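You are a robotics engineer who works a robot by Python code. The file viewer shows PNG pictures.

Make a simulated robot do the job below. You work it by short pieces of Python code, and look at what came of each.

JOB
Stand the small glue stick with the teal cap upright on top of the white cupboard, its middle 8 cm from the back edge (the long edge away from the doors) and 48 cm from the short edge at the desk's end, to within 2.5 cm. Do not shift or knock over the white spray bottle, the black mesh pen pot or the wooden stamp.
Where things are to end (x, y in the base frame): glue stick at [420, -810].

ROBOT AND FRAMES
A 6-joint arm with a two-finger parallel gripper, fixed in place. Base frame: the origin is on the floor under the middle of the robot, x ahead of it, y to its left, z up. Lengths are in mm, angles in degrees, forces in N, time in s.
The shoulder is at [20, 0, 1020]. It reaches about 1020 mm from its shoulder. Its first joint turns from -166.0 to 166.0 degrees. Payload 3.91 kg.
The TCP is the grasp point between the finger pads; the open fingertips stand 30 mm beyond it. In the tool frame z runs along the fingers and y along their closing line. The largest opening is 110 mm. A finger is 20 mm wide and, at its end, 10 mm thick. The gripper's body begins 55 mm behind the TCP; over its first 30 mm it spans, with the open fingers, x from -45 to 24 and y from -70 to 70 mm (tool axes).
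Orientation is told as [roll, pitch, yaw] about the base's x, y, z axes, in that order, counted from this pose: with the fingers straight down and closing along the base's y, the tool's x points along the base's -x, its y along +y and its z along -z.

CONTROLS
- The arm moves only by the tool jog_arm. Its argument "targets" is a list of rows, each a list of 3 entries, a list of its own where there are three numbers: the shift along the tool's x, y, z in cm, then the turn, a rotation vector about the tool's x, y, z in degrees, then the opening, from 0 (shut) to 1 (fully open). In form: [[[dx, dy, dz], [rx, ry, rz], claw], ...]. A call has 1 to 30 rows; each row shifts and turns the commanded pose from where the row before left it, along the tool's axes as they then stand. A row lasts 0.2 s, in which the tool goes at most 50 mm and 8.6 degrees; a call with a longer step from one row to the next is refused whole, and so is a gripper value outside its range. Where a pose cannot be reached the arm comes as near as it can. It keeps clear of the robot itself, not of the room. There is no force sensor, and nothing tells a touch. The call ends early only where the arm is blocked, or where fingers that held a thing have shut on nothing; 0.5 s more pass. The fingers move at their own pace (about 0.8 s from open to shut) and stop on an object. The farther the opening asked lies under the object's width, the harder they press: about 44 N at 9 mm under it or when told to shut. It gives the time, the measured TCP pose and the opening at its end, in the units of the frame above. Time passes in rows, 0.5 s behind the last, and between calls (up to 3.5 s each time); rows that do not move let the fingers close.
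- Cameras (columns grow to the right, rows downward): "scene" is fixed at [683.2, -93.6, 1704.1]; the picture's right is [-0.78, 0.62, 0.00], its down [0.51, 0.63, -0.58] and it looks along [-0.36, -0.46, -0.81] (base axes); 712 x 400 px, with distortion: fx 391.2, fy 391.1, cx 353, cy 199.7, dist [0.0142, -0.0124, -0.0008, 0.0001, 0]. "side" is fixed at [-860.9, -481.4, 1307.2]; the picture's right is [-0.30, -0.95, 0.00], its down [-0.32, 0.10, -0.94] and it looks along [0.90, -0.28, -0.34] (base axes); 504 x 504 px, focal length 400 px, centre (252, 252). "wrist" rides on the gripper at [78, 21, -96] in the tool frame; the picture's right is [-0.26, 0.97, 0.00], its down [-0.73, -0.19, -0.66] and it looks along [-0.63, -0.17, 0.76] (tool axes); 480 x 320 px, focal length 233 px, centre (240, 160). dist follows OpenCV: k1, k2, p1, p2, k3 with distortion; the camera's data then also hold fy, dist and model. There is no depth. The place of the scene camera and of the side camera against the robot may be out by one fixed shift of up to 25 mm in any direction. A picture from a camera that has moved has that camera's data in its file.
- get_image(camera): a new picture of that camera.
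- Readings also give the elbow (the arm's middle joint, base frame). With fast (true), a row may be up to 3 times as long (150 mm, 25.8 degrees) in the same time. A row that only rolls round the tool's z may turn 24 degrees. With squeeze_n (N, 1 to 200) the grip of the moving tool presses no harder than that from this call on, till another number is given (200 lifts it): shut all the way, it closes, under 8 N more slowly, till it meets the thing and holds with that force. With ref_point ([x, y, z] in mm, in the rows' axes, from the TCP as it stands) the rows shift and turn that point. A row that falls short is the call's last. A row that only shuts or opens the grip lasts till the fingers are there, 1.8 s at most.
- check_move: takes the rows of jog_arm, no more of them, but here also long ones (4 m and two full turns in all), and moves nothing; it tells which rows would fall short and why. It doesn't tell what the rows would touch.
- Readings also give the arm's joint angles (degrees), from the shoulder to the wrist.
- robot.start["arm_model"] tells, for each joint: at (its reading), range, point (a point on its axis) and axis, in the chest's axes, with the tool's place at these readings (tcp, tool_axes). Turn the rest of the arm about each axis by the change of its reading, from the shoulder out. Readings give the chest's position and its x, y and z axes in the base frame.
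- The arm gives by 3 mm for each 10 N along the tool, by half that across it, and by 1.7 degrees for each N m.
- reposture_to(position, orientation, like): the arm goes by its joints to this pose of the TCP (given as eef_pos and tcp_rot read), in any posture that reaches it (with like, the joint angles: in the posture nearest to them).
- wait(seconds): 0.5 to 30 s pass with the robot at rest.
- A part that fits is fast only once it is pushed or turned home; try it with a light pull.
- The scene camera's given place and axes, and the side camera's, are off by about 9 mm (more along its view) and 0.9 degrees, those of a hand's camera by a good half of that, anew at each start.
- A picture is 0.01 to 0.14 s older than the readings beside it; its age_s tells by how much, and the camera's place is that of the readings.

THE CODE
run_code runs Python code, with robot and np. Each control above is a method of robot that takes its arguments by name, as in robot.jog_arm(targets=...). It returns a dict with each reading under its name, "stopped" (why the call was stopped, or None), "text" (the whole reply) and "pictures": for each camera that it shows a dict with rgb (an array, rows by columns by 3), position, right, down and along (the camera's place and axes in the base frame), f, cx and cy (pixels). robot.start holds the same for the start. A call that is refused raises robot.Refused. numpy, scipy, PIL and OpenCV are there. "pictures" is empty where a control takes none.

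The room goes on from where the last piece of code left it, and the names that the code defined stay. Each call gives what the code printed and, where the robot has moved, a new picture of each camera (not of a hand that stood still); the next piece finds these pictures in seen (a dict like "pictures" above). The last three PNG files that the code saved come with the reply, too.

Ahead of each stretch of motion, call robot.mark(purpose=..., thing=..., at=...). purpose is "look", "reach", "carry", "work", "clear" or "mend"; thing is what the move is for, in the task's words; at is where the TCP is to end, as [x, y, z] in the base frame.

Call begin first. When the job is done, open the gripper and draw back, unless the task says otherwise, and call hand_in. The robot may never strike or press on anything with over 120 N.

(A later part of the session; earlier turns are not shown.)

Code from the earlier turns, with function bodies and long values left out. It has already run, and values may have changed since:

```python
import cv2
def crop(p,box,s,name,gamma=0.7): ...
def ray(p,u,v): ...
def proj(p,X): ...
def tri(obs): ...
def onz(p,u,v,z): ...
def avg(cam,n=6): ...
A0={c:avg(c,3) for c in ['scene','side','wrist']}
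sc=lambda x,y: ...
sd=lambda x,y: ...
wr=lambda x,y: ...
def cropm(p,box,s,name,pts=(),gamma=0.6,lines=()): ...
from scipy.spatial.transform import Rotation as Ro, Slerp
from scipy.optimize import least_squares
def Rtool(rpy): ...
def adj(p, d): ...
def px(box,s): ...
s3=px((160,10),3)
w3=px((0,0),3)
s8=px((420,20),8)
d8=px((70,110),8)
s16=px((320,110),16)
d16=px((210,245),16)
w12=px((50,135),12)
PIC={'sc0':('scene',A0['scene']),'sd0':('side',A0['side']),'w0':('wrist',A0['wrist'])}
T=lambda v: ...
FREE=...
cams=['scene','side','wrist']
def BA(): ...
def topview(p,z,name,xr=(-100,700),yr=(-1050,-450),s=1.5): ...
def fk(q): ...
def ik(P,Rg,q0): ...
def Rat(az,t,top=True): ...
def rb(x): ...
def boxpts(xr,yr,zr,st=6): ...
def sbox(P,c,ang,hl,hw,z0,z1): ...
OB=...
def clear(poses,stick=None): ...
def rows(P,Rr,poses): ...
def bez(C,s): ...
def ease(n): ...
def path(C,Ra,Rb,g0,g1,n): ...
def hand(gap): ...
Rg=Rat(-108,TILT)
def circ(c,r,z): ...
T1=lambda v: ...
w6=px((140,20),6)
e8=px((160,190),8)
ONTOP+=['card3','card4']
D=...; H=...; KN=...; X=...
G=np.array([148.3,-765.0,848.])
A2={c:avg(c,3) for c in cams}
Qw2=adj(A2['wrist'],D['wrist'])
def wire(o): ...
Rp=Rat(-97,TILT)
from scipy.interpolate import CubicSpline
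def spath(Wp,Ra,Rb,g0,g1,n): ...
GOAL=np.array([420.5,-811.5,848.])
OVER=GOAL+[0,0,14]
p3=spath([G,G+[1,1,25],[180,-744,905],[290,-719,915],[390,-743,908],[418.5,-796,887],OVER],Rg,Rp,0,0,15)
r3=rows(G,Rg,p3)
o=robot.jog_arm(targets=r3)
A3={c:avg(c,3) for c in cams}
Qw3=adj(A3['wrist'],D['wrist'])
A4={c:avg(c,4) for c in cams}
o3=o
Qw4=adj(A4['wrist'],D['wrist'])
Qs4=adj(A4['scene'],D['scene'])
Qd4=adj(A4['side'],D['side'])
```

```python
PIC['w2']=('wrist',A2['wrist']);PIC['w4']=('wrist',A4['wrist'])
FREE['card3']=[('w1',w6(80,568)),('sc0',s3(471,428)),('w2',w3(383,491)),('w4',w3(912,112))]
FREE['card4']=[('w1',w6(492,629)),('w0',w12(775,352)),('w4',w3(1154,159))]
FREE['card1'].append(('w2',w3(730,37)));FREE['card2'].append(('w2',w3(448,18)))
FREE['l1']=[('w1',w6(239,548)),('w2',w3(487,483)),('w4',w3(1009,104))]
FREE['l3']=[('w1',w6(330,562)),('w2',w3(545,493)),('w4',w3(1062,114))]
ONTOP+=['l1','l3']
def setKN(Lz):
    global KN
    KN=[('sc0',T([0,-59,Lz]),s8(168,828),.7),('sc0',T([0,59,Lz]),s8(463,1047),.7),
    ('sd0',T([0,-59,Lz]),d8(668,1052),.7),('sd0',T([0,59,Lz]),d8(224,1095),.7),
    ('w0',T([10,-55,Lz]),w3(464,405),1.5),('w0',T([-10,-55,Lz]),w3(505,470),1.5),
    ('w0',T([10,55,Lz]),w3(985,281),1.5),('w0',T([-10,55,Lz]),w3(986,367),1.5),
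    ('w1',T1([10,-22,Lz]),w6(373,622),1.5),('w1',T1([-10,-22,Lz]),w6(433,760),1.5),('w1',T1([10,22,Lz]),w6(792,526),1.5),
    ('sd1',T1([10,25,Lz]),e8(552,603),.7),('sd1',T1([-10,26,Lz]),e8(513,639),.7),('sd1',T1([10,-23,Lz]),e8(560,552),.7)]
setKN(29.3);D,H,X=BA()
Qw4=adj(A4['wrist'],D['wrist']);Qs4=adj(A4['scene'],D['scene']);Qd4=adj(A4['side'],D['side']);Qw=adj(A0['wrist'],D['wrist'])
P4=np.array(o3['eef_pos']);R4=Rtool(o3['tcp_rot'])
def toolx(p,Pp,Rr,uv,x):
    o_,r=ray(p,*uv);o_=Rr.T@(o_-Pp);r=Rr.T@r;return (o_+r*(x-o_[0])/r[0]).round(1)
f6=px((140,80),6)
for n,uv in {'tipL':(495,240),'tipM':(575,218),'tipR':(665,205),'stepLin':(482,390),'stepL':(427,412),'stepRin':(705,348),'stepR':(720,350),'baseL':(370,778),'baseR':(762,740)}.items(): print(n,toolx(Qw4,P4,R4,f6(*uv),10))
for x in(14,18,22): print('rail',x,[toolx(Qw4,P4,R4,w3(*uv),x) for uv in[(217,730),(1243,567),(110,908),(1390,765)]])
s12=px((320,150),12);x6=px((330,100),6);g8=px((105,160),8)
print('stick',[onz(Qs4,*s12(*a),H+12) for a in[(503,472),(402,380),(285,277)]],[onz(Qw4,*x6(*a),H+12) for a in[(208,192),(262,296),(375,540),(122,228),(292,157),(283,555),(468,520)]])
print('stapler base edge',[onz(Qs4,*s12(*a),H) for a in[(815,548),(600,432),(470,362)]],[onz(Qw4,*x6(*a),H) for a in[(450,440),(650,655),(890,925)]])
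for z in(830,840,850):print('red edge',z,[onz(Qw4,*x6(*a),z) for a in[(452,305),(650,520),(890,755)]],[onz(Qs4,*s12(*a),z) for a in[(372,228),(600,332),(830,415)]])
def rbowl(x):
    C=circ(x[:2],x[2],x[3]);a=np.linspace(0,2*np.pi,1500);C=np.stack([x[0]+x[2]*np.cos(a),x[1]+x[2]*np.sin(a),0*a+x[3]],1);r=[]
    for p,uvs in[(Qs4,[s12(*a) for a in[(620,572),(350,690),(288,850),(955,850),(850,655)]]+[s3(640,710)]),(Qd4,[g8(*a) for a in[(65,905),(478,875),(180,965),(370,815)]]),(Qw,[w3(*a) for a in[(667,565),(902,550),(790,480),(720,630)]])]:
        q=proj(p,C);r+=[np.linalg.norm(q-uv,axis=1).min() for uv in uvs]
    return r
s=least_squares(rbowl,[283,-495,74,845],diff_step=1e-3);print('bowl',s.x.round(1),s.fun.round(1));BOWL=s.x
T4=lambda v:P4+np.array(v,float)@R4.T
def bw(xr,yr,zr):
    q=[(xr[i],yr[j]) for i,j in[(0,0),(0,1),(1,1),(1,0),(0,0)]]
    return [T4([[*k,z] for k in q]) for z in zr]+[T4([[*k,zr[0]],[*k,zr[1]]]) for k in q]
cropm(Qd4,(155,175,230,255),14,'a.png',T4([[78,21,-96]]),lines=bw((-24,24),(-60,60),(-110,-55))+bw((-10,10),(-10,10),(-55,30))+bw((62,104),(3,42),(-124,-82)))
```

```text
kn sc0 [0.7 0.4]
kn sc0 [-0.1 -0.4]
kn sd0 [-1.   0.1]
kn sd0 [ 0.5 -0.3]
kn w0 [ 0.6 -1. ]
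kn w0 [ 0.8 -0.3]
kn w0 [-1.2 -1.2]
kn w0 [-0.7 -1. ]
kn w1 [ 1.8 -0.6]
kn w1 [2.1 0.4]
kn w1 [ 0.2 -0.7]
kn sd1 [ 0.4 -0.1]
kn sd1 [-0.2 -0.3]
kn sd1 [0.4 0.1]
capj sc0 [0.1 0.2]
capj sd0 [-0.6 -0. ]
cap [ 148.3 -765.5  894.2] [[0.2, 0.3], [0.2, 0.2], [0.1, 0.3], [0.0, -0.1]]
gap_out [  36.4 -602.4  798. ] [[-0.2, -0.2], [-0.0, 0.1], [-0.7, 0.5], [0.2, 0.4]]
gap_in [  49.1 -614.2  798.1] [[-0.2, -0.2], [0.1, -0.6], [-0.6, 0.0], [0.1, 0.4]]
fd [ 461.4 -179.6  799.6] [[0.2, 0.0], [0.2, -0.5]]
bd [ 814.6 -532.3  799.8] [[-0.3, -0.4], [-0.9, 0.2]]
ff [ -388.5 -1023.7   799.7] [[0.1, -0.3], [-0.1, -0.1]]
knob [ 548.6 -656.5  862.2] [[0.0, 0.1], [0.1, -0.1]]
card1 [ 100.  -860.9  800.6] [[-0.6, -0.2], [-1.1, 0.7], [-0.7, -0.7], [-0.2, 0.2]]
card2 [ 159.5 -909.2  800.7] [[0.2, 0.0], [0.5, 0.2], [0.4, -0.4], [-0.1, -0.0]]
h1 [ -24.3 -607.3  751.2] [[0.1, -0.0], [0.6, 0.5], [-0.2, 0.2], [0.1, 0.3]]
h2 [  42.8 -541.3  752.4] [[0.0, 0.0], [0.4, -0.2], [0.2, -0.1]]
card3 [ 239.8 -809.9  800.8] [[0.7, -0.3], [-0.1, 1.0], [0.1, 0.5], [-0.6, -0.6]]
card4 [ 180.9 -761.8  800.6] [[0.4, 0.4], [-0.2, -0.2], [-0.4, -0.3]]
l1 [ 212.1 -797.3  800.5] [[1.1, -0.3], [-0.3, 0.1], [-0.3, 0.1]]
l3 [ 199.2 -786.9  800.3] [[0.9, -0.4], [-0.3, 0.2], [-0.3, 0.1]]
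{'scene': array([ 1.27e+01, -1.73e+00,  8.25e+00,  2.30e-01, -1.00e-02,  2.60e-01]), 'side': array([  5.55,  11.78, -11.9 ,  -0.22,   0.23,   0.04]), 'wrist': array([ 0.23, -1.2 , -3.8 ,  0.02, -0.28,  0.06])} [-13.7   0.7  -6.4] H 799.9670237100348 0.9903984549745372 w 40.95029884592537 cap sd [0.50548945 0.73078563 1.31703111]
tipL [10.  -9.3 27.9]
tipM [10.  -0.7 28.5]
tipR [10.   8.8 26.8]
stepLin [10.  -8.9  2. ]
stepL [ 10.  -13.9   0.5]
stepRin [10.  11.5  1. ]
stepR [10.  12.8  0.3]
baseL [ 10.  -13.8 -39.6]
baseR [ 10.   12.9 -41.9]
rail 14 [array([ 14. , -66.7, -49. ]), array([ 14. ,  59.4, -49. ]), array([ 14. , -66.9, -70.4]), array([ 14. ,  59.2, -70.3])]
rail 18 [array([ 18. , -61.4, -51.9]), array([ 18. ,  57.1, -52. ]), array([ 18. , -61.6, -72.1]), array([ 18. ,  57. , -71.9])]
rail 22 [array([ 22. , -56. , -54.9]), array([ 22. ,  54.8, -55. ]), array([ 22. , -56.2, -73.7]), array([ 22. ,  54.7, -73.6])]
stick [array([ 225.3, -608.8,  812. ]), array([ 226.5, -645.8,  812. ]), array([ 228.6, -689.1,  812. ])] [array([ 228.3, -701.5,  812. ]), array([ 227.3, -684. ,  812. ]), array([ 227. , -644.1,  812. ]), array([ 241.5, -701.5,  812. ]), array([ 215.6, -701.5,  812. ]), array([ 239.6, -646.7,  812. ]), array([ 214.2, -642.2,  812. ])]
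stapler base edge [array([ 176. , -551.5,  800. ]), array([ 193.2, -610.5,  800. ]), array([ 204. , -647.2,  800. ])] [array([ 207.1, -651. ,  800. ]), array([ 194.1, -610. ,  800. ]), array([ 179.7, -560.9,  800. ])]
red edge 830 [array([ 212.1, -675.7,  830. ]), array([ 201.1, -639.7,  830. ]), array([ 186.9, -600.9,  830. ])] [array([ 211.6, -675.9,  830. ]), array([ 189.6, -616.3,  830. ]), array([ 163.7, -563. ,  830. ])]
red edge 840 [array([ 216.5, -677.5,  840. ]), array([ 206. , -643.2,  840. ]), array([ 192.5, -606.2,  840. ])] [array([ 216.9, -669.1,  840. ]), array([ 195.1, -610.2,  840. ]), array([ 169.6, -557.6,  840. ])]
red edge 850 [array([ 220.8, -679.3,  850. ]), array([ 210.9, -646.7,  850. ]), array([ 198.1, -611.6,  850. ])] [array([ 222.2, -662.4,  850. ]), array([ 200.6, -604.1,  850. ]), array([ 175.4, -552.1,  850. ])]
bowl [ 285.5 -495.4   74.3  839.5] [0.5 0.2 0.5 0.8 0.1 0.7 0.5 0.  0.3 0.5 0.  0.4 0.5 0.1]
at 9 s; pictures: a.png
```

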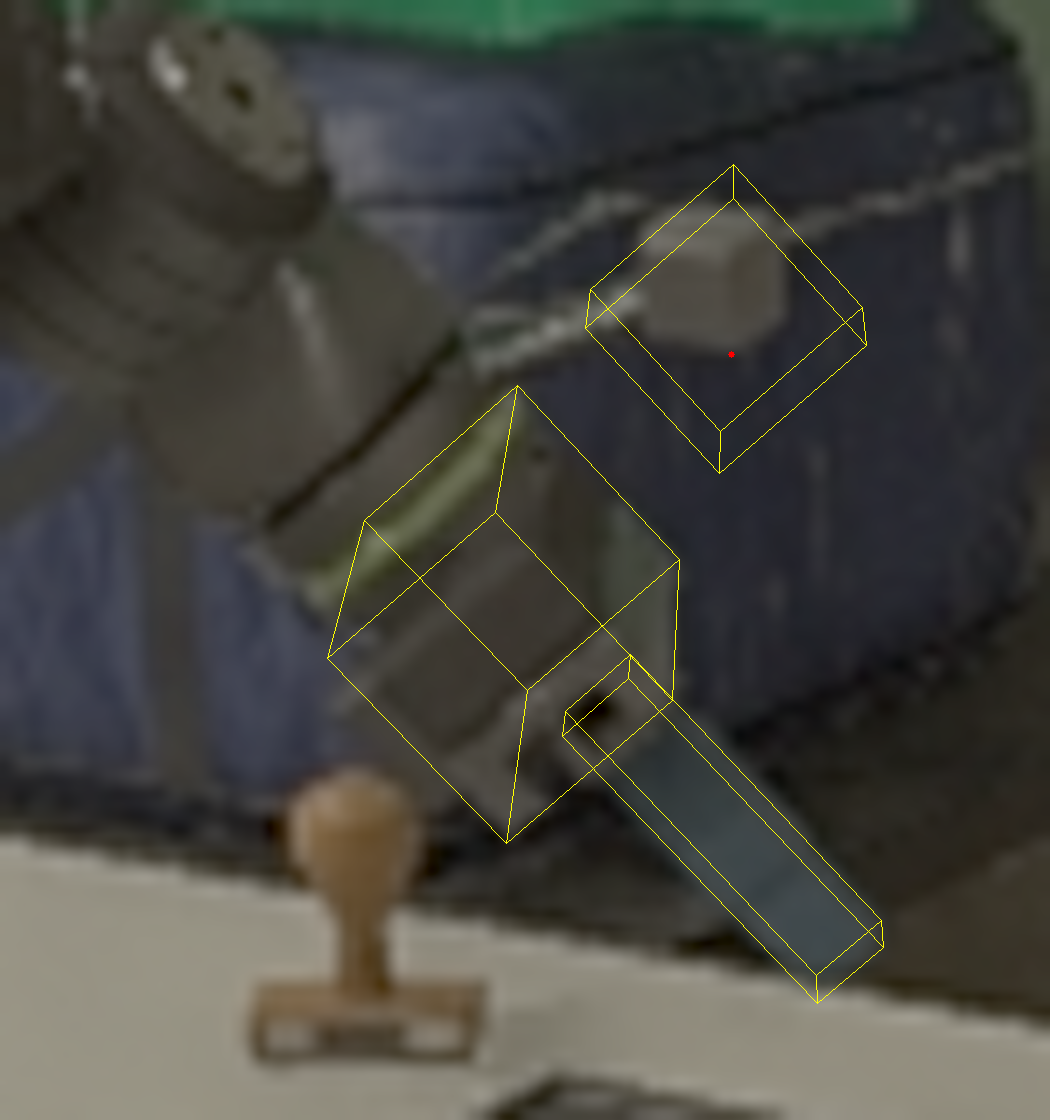

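```python
def hand(gap):
    g=gap/2
    return np.vstack([boxpts((-10,10),(g,g+10),(0,30),4),boxpts((-10,10),(-g-10,-g),(0,30),4),boxpts((-12,12),(g,g+14),(-55,0),4),boxpts((-12,12),(-g-14,-g),(-55,0),4),
      boxpts((-23,23),(-56,56),(-110,-55)),boxpts((-49,-24),(-16,16),(-97,-56)),boxpts((-42,42),(-45,45),(-250,-110),10),boxpts((62,104),(3,44),(-128,-86))])
OB['top']=([215,-775],45,600,250,0,800)
OB['stapler']=([168,-585],-72.7,47,17,800,860);OB['stapler_rear']=([190,-655],-72.7,33,17,800,848)
OB['ink']=([404,-686],-42,72,56,800,818);OB['bowl']=([285.5,-495.4],-30,75,75,800,841)
PHI=30;Rc=Rat(-88.5,PHI);G2=np.array([227.5,-607.5,833.3]);OP2=32;PRE2=G2-42*Rc[:,2]
p4=path([P4,P4+[-45,70,8],PRE2-45*Rc[:,2],PRE2],R4,Rc,0,OP2,8)
p4=[(a,b,OP2) for a,b,c in p4]
print(clear(p4));print('grasp',clear([(G2,Rc,OP2)]))
ax=np.array([-2.5,94,0]);ax/=np.linalg.norm(ax);B=np.array([228.4,-701.5,812.3]);e1=np.cross(ax,[0,0,1])
stickW=np.array([B+ax*s+12.4*(np.cos(a)*e1+np.sin(a)*np.array([0,0,1])) for s in np.linspace(0,94,12) for a in np.linspace(0,6.28,16)])
stick2=(stickW-G2)@Rc;Bt=Rc.T@(B-G2);At=Rc.T@ax;print('base in tool',Bt,At)
Rf=Rat(-90,90-PHI,False);print(Rf@At)
Bt[1]=0;F=np.array([420,-811,800])-Rf@Bt;print('final tcp',F)
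def carry(G2,Rc,az0,F,n=27):
    Wp=np.array([G2,G2+[2,4,25],[250,-612,905],[310,-660,932],[380,-715,935],F+[-3,14,38],F+[0,0,15]])
    d=np.r_[0,np.cumsum(np.linalg.norm(np.diff(Wp,axis=0),axis=1))];cs=CubicSpline(d/d[-1],Wp,bc_type='natural')
    ws=np.r_[.8,1.6,1.8,1.5,1.2,np.full(n-9,.8),1,1,.9,.5];ss=np.cumsum(ws)/ws.sum()
    wr_=np.r_[0,0,.5,np.ones(n-6),.6,.1,0];sr=np.cumsum(wr_)/wr_.sum()
    return [(cs(s),Rat(az0+(-90-az0)*r-8*np.sin(np.pi*r),PHI+(90-2*PHI)*r)@Ro.from_rotvec([0,0,np.pi*r]).as_matrix(),24) for s,r in zip(ss,sr)]
p6=carry(G2,Rc,-88.5,F,29);q=np.array(o3['joint angles'])
r6=rows(G2,Rc,p6)
for (P_,R_,g_),r in zip(p6,r6):
    q,e=ik(P_,R_,q);print(P_.round(0),q.round(0),round(np.linalg.norm(r[1]),1),{k:v for k,v in clear([(P_,R_,g_)],stick2).items() if v<45})
r4=rows(P4,R4,p4)
print(robot.check_move(targets=rows(P4,R4,[p4[-1],(G2,Rc,OP2)]+p6[1:]))['text'])
```

```text
{'bottle': 57, 'head': 72, 'stapler': 7, 'punch': 168, 'ink': 68, 'stamp': 164, 'bowl': 21, 'top': 39, 'stapler_rear': 9, 'hinge': 174, 'lever': 171}
grasp {'bottle': 149, 'head': 163, 'stapler': 1, 'punch': 155, 'ink': 77, 'stamp': 250, 'bowl': 16, 'top': 2, 'stapler_rear': 1, 'hinge': 161, 'lever': 152}
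base in tool [70.89889493  1.56094155 65.18220738] [-8.66025331e-01  4.09537861e-04 -4.99999958e-01]
[ 4.09537861e-04 -1.91192759e-16  9.99999916e-01]
final tcp [ 420.        -790.         893.9913478]
[ 228. -605.  844.] [  68.   47.    0.   89.  -33.   19. -130.] 0.0 {'stapler': 6, 'bowl': 22, 'top': 10, 'stapler_rear': 1}
[ 231. -603.  864.] [  67.   45.    0.   89.  -31.   21. -133.] 0.0 {'stapler': 11, 'bowl': 29, 'top': 31, 'stapler_rear': 3}
[ 239. -605.  887.] [  67.   43.    0.   88.  -30.   23. -129.] 4.2 {'stapler': 19, 'bowl': 42, 'stapler_rear': 14}
[ 249. -611.  904.] [  66.   42.    0.   87.  -31.   25. -119.] 8.5 {'stapler': 33, 'stapler_rear': 30}
[ 258. -618.  914.] [  65.   42.    0.   85.  -33.   26. -108.] 8.4 {'stapler_rear': 40}
[ 266. -624.  919.] [ 64.  43.   0.  84. -36.  27. -97.] 8.4 {}
[ 273. -630.  923.] [ 63.  43.   0.  82. -38.  28. -86.] 8.3 {}
[ 281. -637.  926.] [ 62.  44.   0.  81. -41.  29. -76.] 8.3 {}
[ 289. -644.  929.] [ 62.  45.   0.  79. -43.  30. -65.] 8.2 {}
[ 298. -651.  931.] [ 61.  46.   0.  78. -45.  31. -55.] 8.1 {}
[ 306. -657.  932.] [ 60.  47.   0.  76. -47.  31. -45.] 8.0 {}
[ 315. -664.  932.] [ 60.  48.   0.  75. -49.  32. -35.] 7.9 {}
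[ 323. -670.  933.] [ 59.  49.   0.  73. -51.  33. -26.] 7.8 {}
[ 332. -675.  933.] [ 58.  50.   0.  72. -53.  33. -16.] 7.7 {}
[ 341. -681.  933.] [ 58.  51.   0.  70. -55.  34.  -7.] 7.6 {}
[ 349. -687.  933.] [ 57.  52.   0.  69. -57.  34.   2.] 7.5 {}
[ 357. -694.  933.] [ 57.  53.   0.  67. -58.  34.  11.] 7.4 {}
[ 365. -700.  933.] [ 56.  54.   0.  65. -60.  34.  19.] 7.3 {}
[ 373. -708.  934.] [ 56.  55.   0.  64. -61.  35.  27.] 7.3 {}
[ 381. -716.  935.] [ 56.  56.   0.  62. -62.  35.  35.] 7.2 {'ink': 39}
[ 388. -725.  937.] [ 56.  58.   0.  60. -64.  34.  43.] 7.2 {'ink': 35}
[ 395. -735.  939.] [ 56.  59.   0.  58. -64.  34.  50.] 7.1 {'ink': 33}
[ 401. -744.  940.] [ 56.  60.   0.  56. -65.  34.  57.] 7.1 {'ink': 31}
[ 407. -754.  940.] [ 56.  61.   0.  54. -67.  33.  65.] 7.1 {'ink': 29}
[ 412. -763.  939.] [ 56.  62.   0.  52. -68.  32.  73.] 7.1 {'ink': 27, 'top': 43}
[ 416. -773.  934.] [ 56.  64.   0.  50. -70.  31.  81.] 7.1 {'ink': 23, 'top': 39}
[ 418. -781.  926.] [ 57.  66.   0.  48. -71.  30.  86.] 4.3 {'ink': 19, 'top': 32}
[ 420. -787.  915.] [ 57.  67.   0.  47. -71.  30.  87.] 0.7 {'ink': 20, 'top': 21}
[ 420. -790.  909.] [ 57.  68.   0.  46. -72.  30.  87.] 0.0 {'ink': 23, 'top': 15}
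every row is in reach
at 9 s; pictures: scene, wrist, side
```

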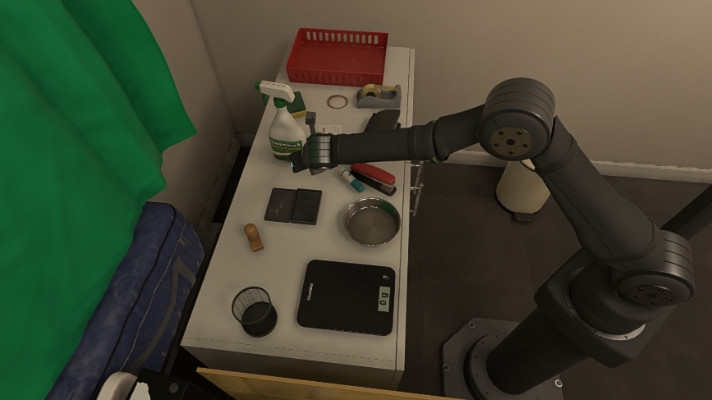

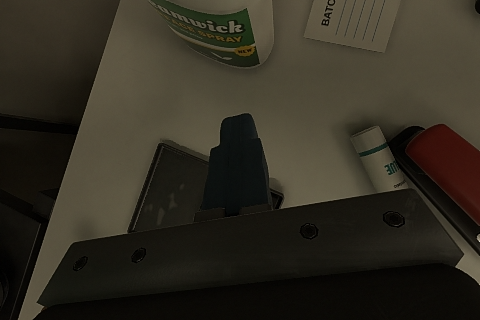

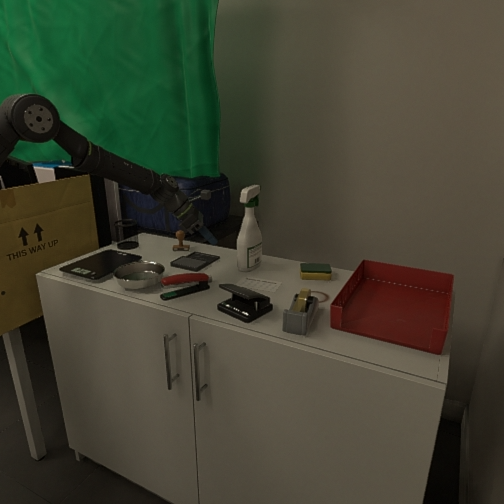

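```python
robot.mark(purpose='mend',thing='glue stick',at=G2.tolist())
o=robot.jog_arm(targets=r4,squeeze_n=200);print(o['text']);print(PRE2);o5=o
A5={c:avg(c,4) for c in cams}
Qw5=adj(A5['wrist'],D['wrist'])
TG=lambda v:G2+np.array(v,float)@Rc.T
fp=[TG([[10,s*16,30],[10,s*26,30],[-10,s*26,30],[-10,s*16,30],[10,s*16,30]]) for s in(-1,1)]
sl_=[[B+12.4*e1,B+12.4*e1+94*ax,B-12.4*e1+94*ax,B-12.4*e1,B+12.4*e1]]
cropm(Qw5,(140,0,360,230),5,'a.png',lines=fp+sl_)
cropm(adj(A5['side'],D['side']),(120,200,240,320),8,'b.png')
```

```text
t: 10.6
eef_pos: [227.8, -586.7, 870.5]
tcp_rot: [0.1, 29.9, 91.4]
finger_gap: 32.3
joint angles: [67.1, 42.6, 0.0, 92.0, -32.0, 20.2, -130.7]
elbow: [121.2, -240.2, 1348.9]
joints allow a turn about the tool's z of: [300.0, -40.0]
chest position: [0.7, 1.0, 1020.5]
chest axes: [[1.0, 0.0, 0.0], [0.0, 1.0, 0.0], [0.0, 0.0, 1.0]]
[ 226.95028409 -586.50719618  869.67306696]
at 11 s; pictures: scene, wrist, side, a.png, b.png
```

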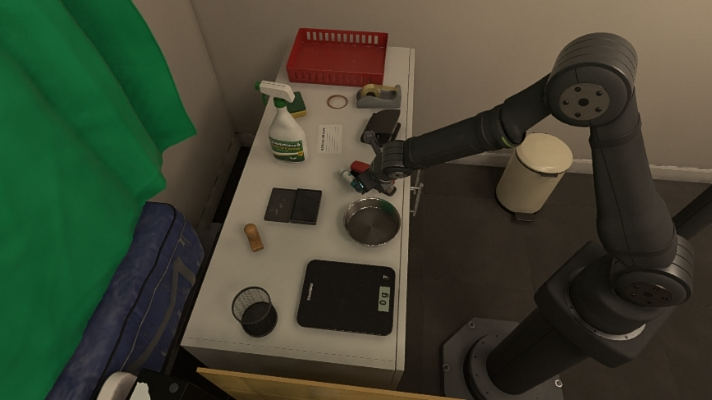

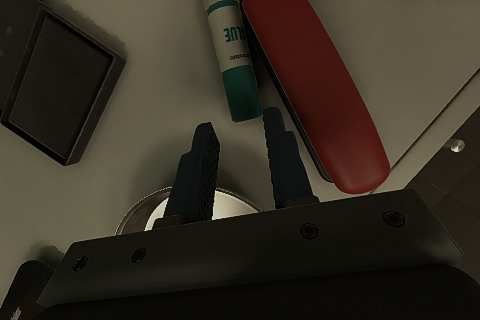

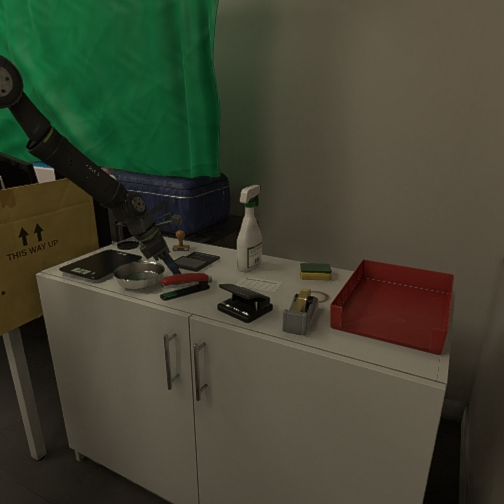

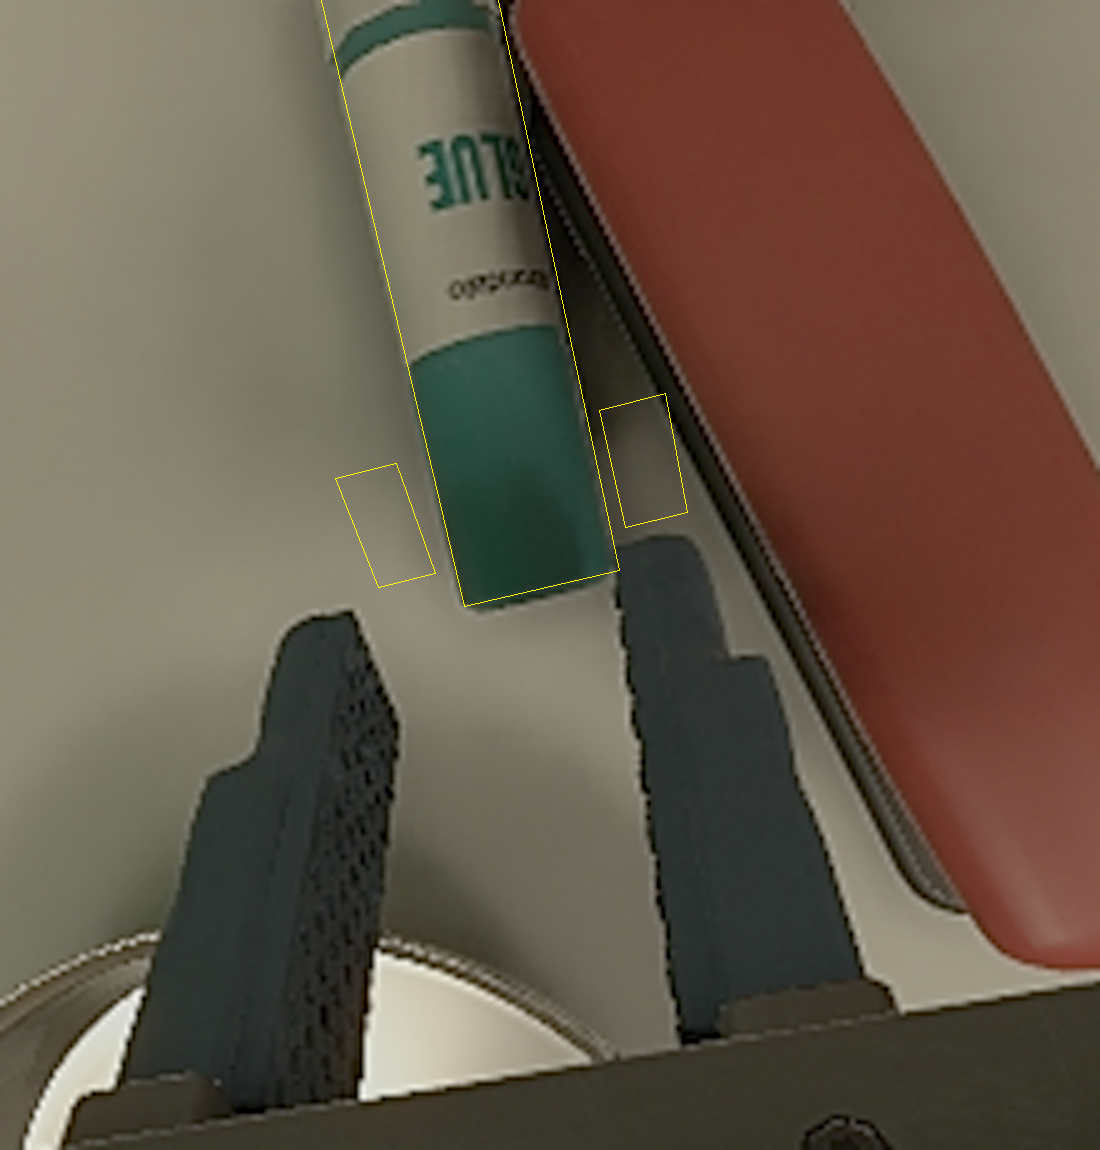

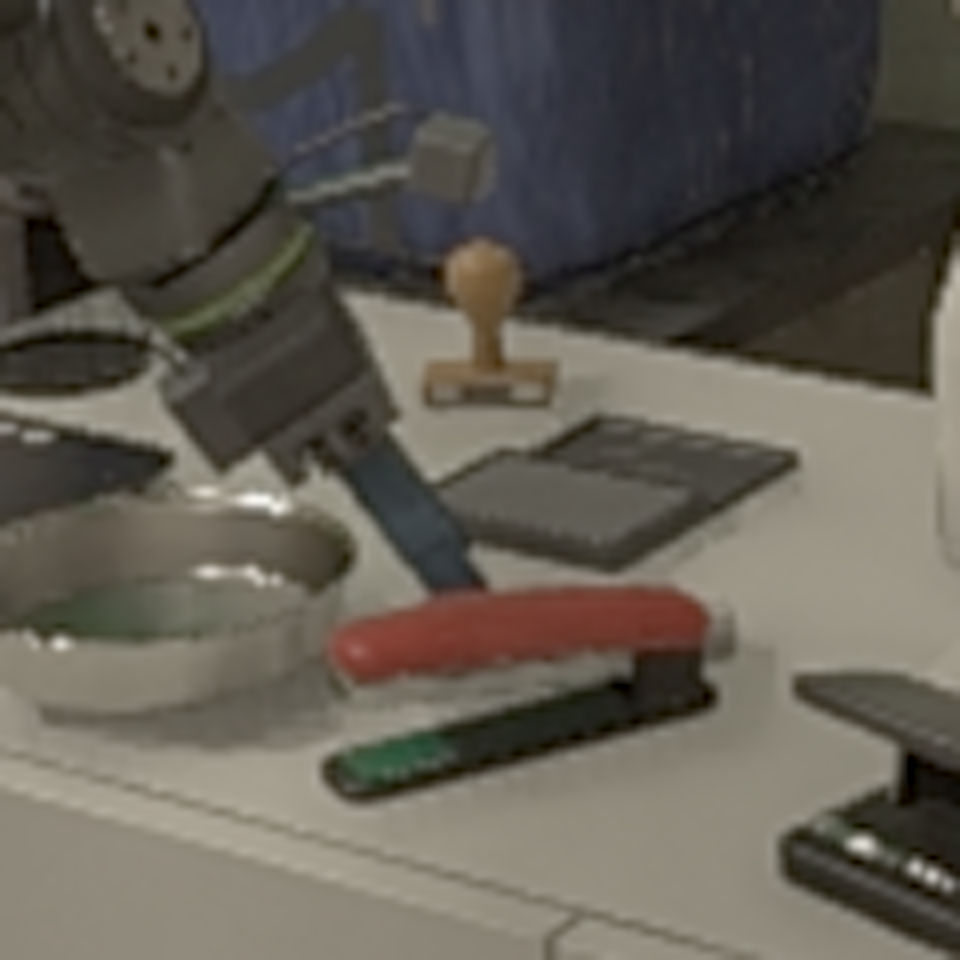

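```python
G2=np.array([227.5,-607.5,832.6])
p5=path([PRE2,G2],Rc,Rc,OP2,OP2,4)
robot.mark(purpose='mend',thing='glue stick',at=G2.tolist())
o=robot.jog_arm(targets=rows(PRE2,Rc,p5)+[[[0,0,0],[0,0,0],OP2/110],[[0,0,0],[0,0,0],0]]);print(o['text']);o6=o
A6={c:avg(c,4) for c in cams}
Qw6=adj(A6['wrist'],D['wrist'])
cropm(Qw6,(140,0,360,230),5,'a.png',lines=fp+sl_)
cropm(adj(A6['side'],D['side']),(120,200,240,320),8,'b.png')
cropm(adj(A6['scene'],D['scene']),(320,150,410,230),12,'c.png',lines=sl_)
```

```text
t: 12.5
eef_pos: [228.2, -607.5, 831.1]
tcp_rot: [0.1, 29.9, 91.4]
finger_gap: 23.4
joint angles: [67.8, 48.3, 0.0, 88.5, -34.8, 18.0, -128.3]
elbow: [128.3, -272.1, 1324.8]
joints allow a turn about the tool's z of: [300.0, -40.0]
chest position: [0.7, 1.0, 1020.5]
chest axes: [[1.0, 0.0, 0.0], [0.0, 1.0, 0.0], [0.0, 0.0, 1.0]]
at 13 s; pictures: scene, wrist, side, a.png, b.png, c.png
```

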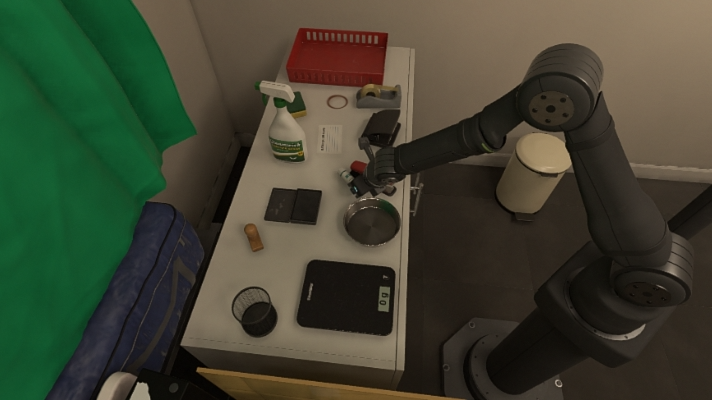

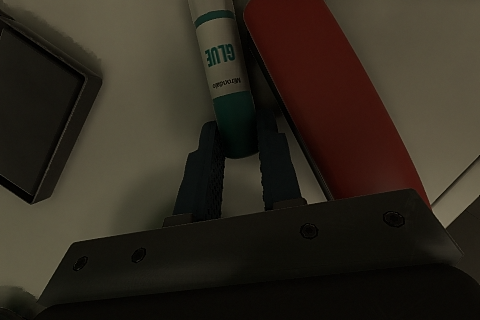

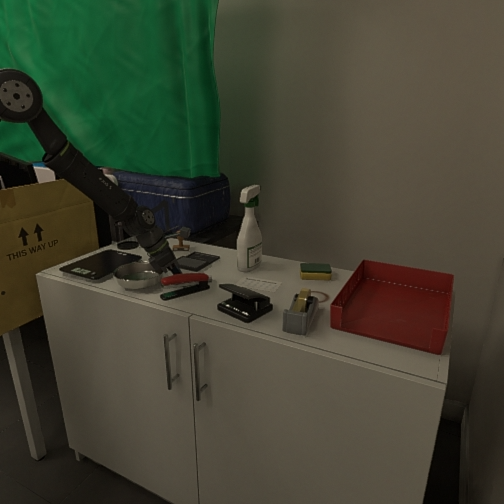

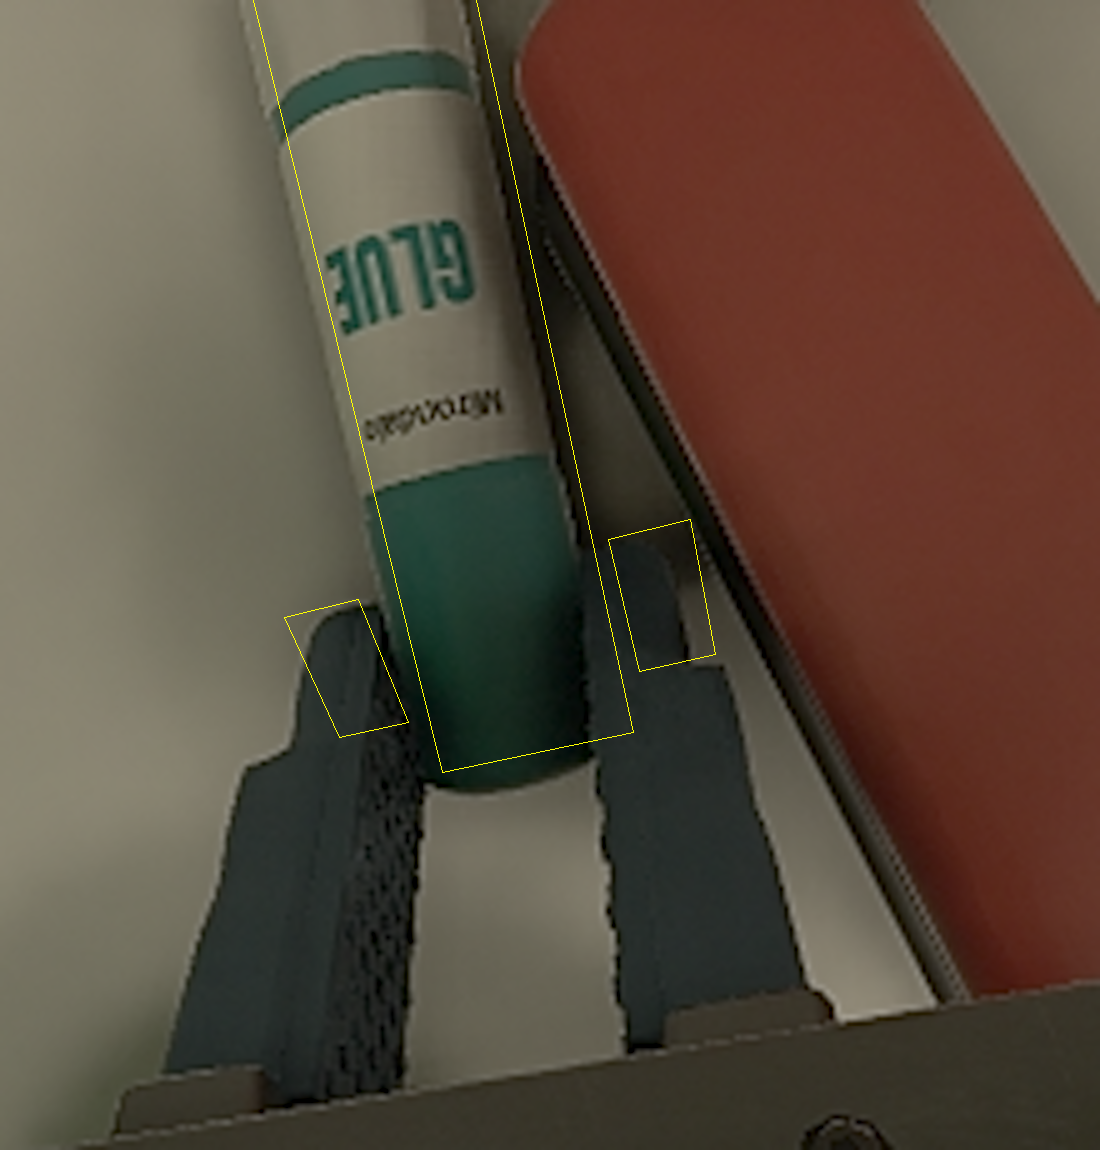

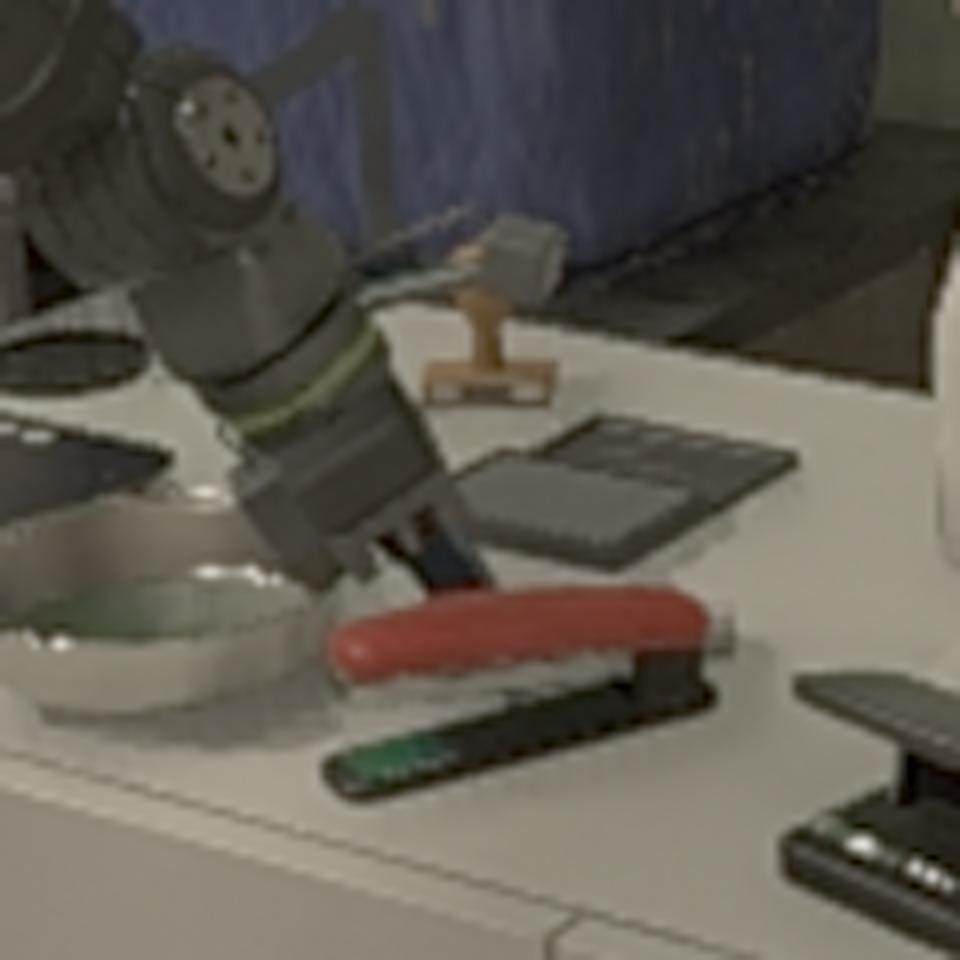

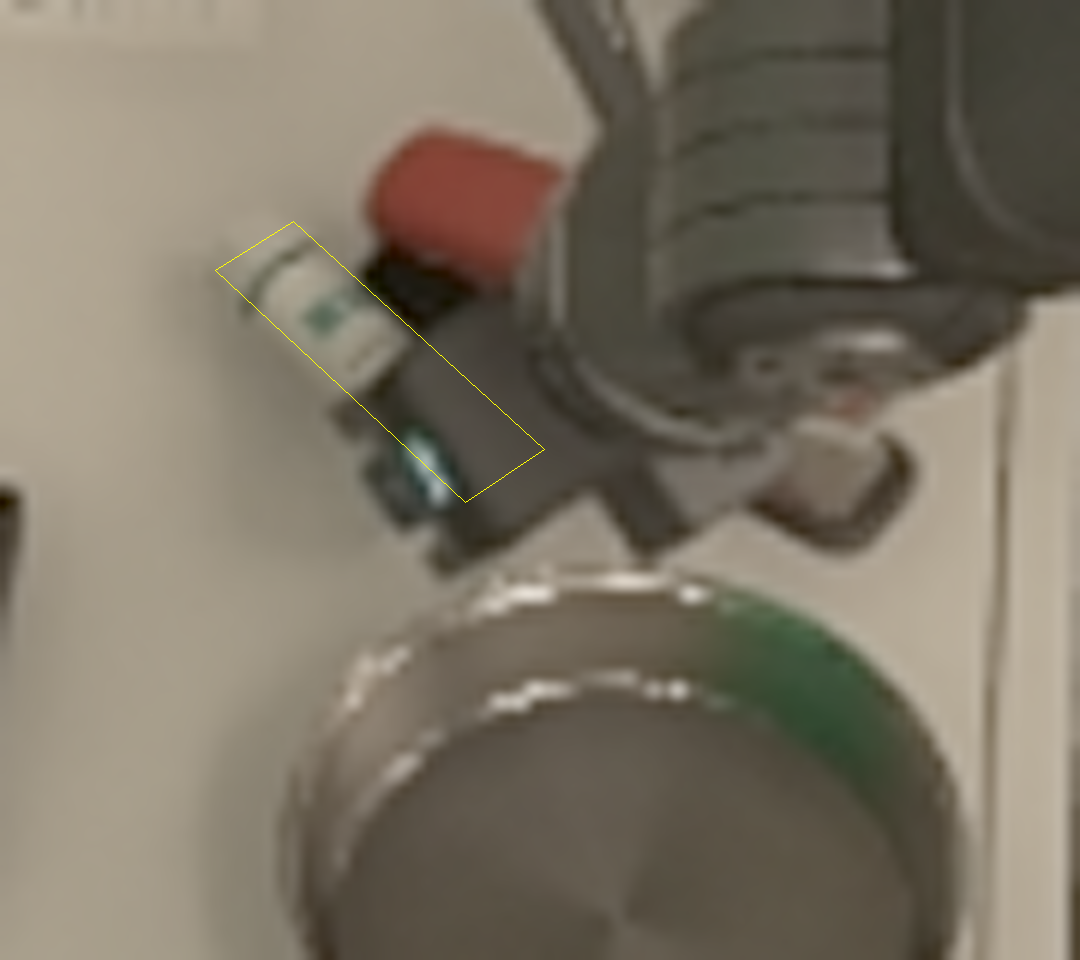

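```python
P6=np.array(o6['eef_pos']);R6=Rtool(o6['tcp_rot'])
Bt=R6.T@(B-P6);Bt[1]=0;F=np.array([420,-811,800])-Rf@Bt;print(Bt,F)
def carry(n=29):
    Wp=np.array([G2,G2+[6,3,24],[255,-612,902],[312,-660,928],[380,-715,934],F+[-3,14,38],F+[0,0,15]])
    d=np.r_[0,np.cumsum(np.linalg.norm(np.diff(Wp,axis=0),axis=1))];cs=CubicSpline(d/d[-1],Wp,bc_type='natural')
    ws=np.r_[.8,1.6,1.8,1.5,1.2,np.full(n-9,.8),1,1,.9,.5];ss=np.cumsum(ws)/ws.sum()
    wr_=np.r_[0,0,.5,np.ones(n-6),.6,.1,0];sr=np.cumsum(wr_)/wr_.sum()
    return [(cs(s),Rat(-88.5-1.5*r-5*np.sin(np.pi*r),PHI+(90-2*PHI)*r)@Ro.from_rotvec([0,0,np.pi*r]).as_matrix(),24) for s,r in zip(ss,sr)]
p6=carry();r6=rows(G2,Rc,[(a,b,0) for a,b,c in p6])
c6=clear(p6[3:],stick2);print(c6,max(np.linalg.norm(r[1]) for r in r6))
if min(c6.values())>=12:
    robot.mark(purpose='carry',thing='glue stick',at=F.round(1).tolist())
    o=robot.jog_arm(targets=r6);print(o['text']);o7=o
    A7={c:avg(c,4) for c in cams}
    P7=np.array(o['eef_pos']);R7=Rtool(o['tcp_rot']);Bw=P7+R7@Bt;print('expected base',Bw,R7@At)
    L7=[circ(Bw,12.4,Bw[2]),circ(Bw,12.4,Bw[2]+94),circ([420,-811],12.4,800)]
    cropm(adj(A7['wrist'],D['wrist']),(140,0,360,230),5,'a.png')
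    cropm(adj(A7['side'],D['side']),(190,200,260,270),14,'b.png',lines=L7)
    cropm(adj(A7['scene'],D['scene']),(235,135,305,205),14,'c.png',lines=L7)
```

```text
[72.09663584  0.         63.14751793] [ 420.         -792.36096321  894.01127713]
{'bottle': 47, 'head': 86, 'stapler': 37, 'punch': 154, 'ink': 21, 'stamp': 68, 'bowl': 49, 'top': 15, 'stapler_rear': 31, 'hinge': 150, 'lever': 156} 8.14398154528852
t: 18.6
eef_pos: [419.7, -791.9, 908.9]
tcp_rot: [-0.2, -60.0, -89.5]
finger_gap: 23.4
joint angles: [56.9, 68.5, 0.0, 45.6, -71.5, 29.9, 86.6]
elbow: [227.6, -315.8, 1203.2]
joints allow a turn about the tool's z of: [80.0, -260.0]
chest position: [0.7, 1.0, 1020.5]
chest axes: [[1.0, 0.0, 0.0], [0.0, 1.0, 0.0001], [0.0, -0.0001, 1.0]]
expected base [ 419.64223373 -810.53991747  814.88891523] [2.15481270e-03 1.49285266e-05 9.99997678e-01]
at 19 s; pictures: scene, wrist, side, a.png, b.png, c.png
```

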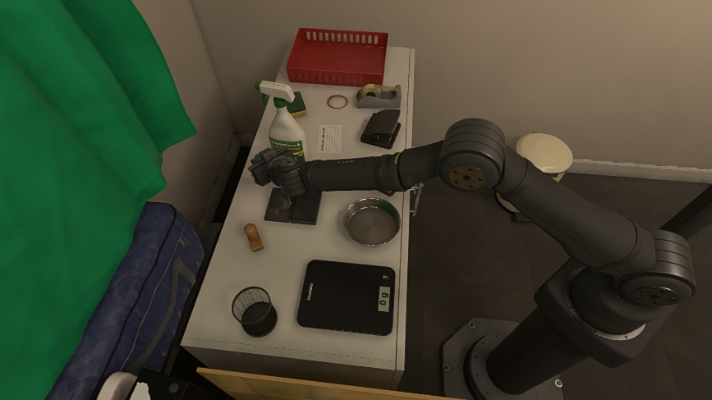

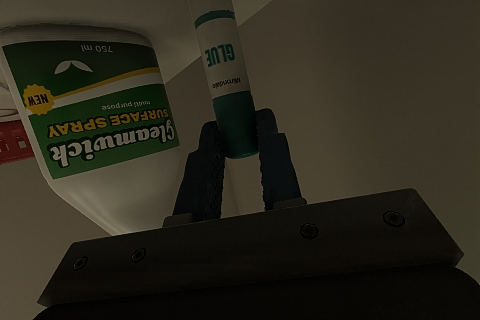

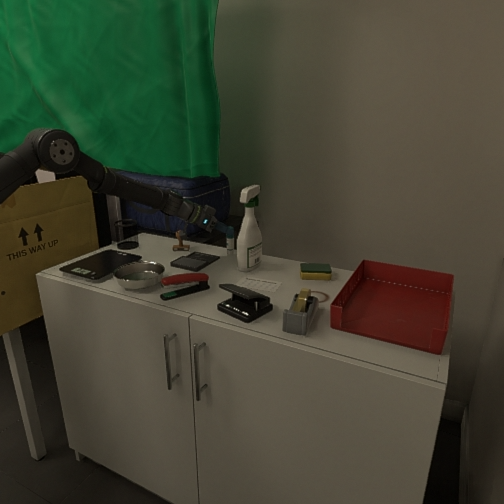

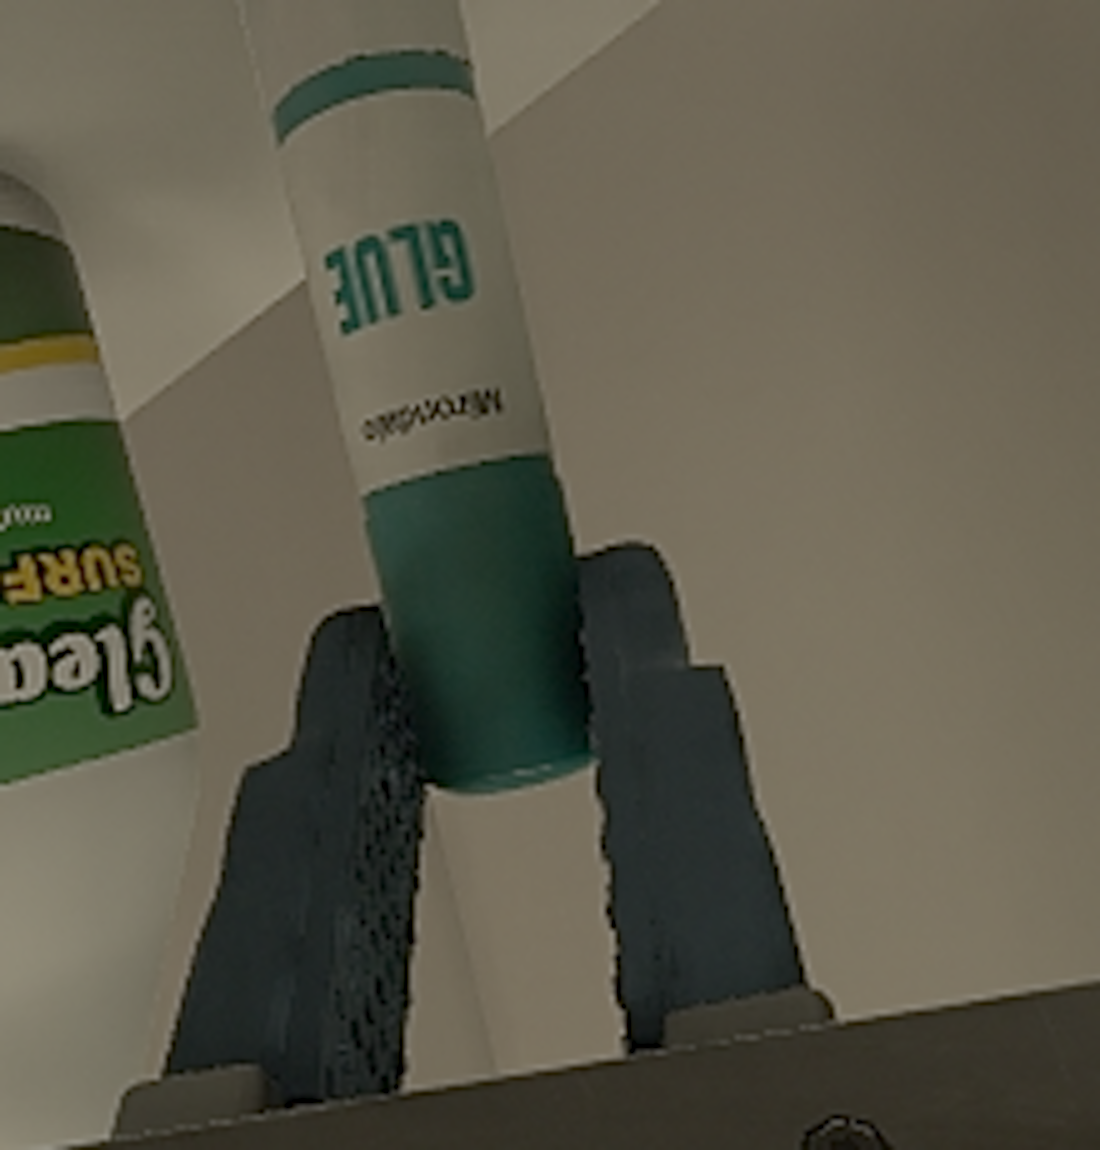

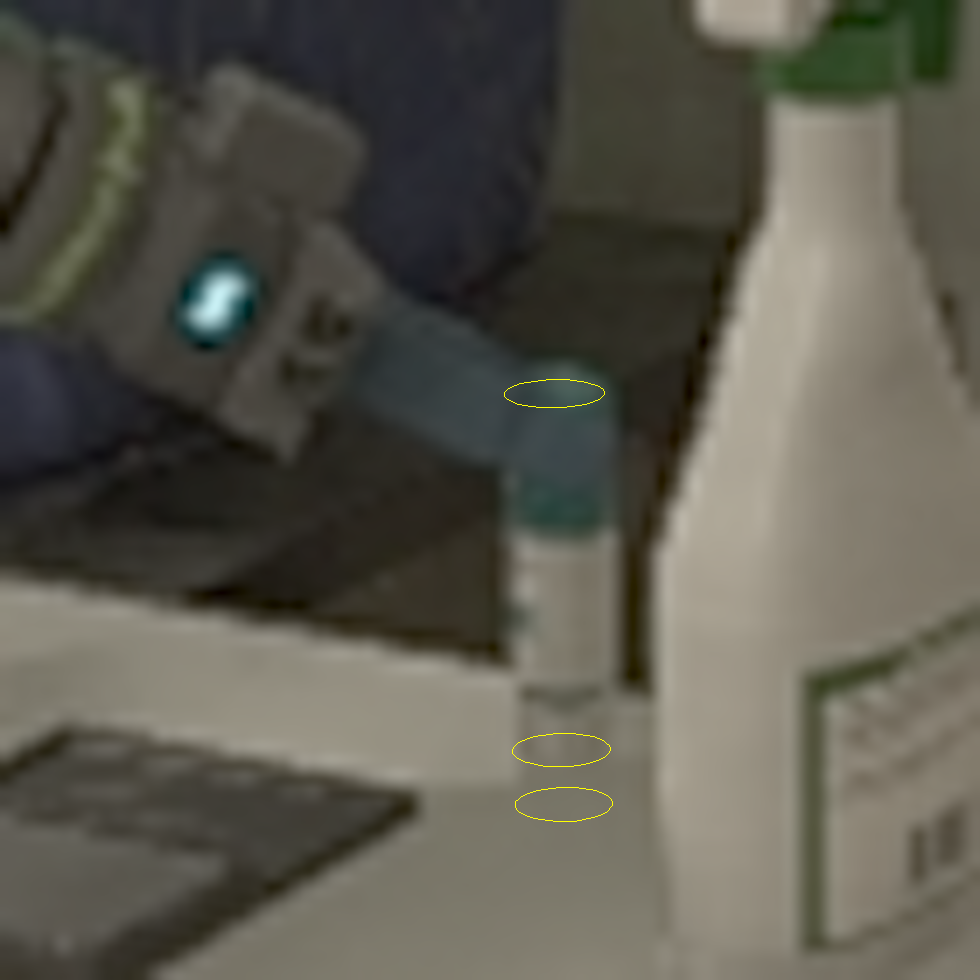

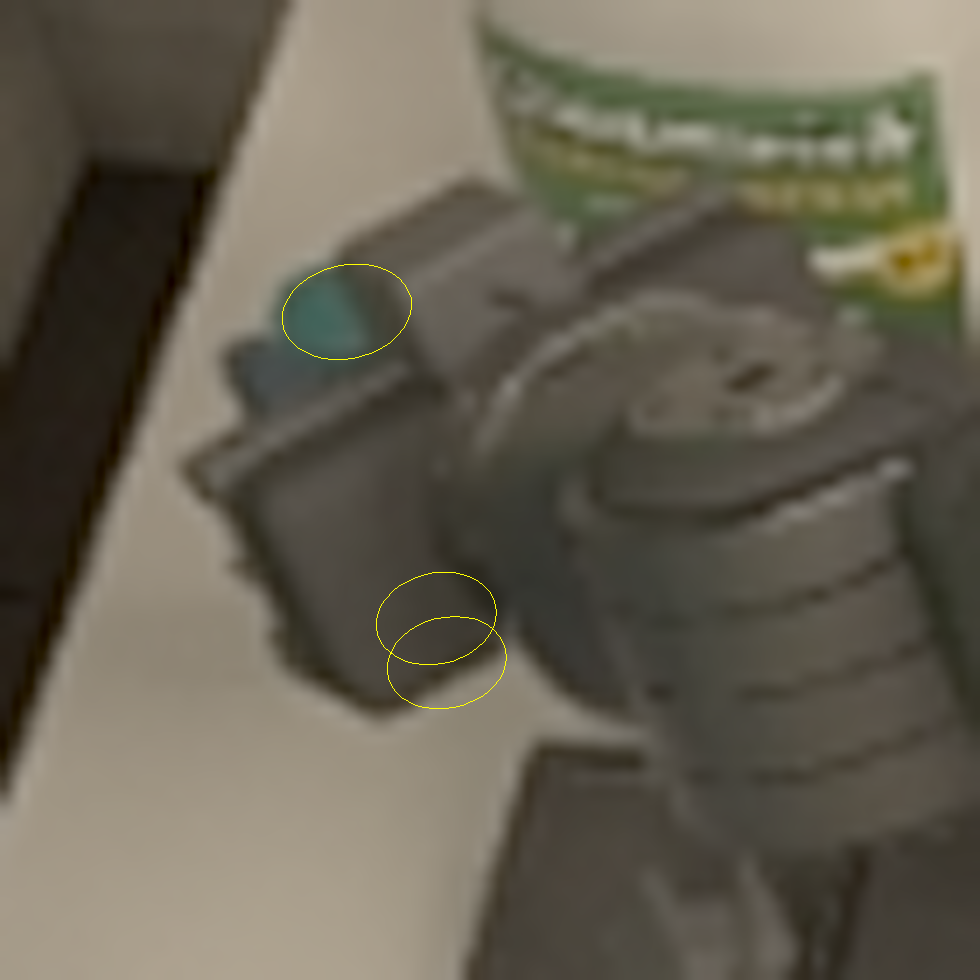

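```python
def zcyl(p,uv,c,r=12.2):
    o_,d=ray(p,*uv);a=d[:2]@d[:2];b=2*d[:2]@(o_[:2]-c);cc=(o_[:2]-c)@(o_[:2]-c)-r*r
    t=(-b-np.sqrt(max(b*b-4*a*cc,0)))/(2*a);return round((o_+t*d)[2],1)
Qd=adj(A0['side'],D['side']);Qs=adj(A0['scene'],D['scene']);Qw7=adj(A7['wrist'],D['wrist']);c0=X['cap'][:2]
h14=px((190,200),14);w5=px((140,0),5)
print('cap edge start: side',zcyl(Qd,d16(450,445),c0),'wrist',zcyl(Qw,w12(470,420),c0),'scene',zcyl(Qs,s16(462,442),c0))
print('cap edge now: side',zcyl(Qd,h14(562,537),Bw[:2]),'wrist',zcyl(Qw7,w5(458,464),Bw[:2]))
print('band start: wrist',zcyl(Qw,w12(605,228),c0),'scene',zcyl(Qs,s16(465,600),c0))
print('band now: side',zcyl(Qd,h14(565,698),Bw[:2]),'wrist',zcyl(Qw7,w5(368,75),Bw[:2]))
e=[onz(Qw7,*w5(*a),800) for a in[(130,415),(300,285),(495,130),(655,3)]];print(e)
n=np.array([-1,1])/2**.5;print([round(float((Bw[:2]-k[:2])@n),1) for k in e], (Bw[:2]-X['bd'][:2])@n)
```

```text
cap edge start: side 860.0 wrist 858.7 scene 860.3
cap edge now: side 875.3 wrist 872.5
band start: wrist 817.7 scene 817.9
band now: side 833.0 wrist 831.8
[array([  273.6, -1065.4,   800. ]), array([ 364.9, -975.6,  800. ]), array([ 425.6, -913.3,  800. ]), array([ 457.4, -880.8,  800. ])]
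[76.9, 78.0, 76.9, 76.4] 82.53119587964504
at 19 s; pictures: none, as the robot has not moved
```

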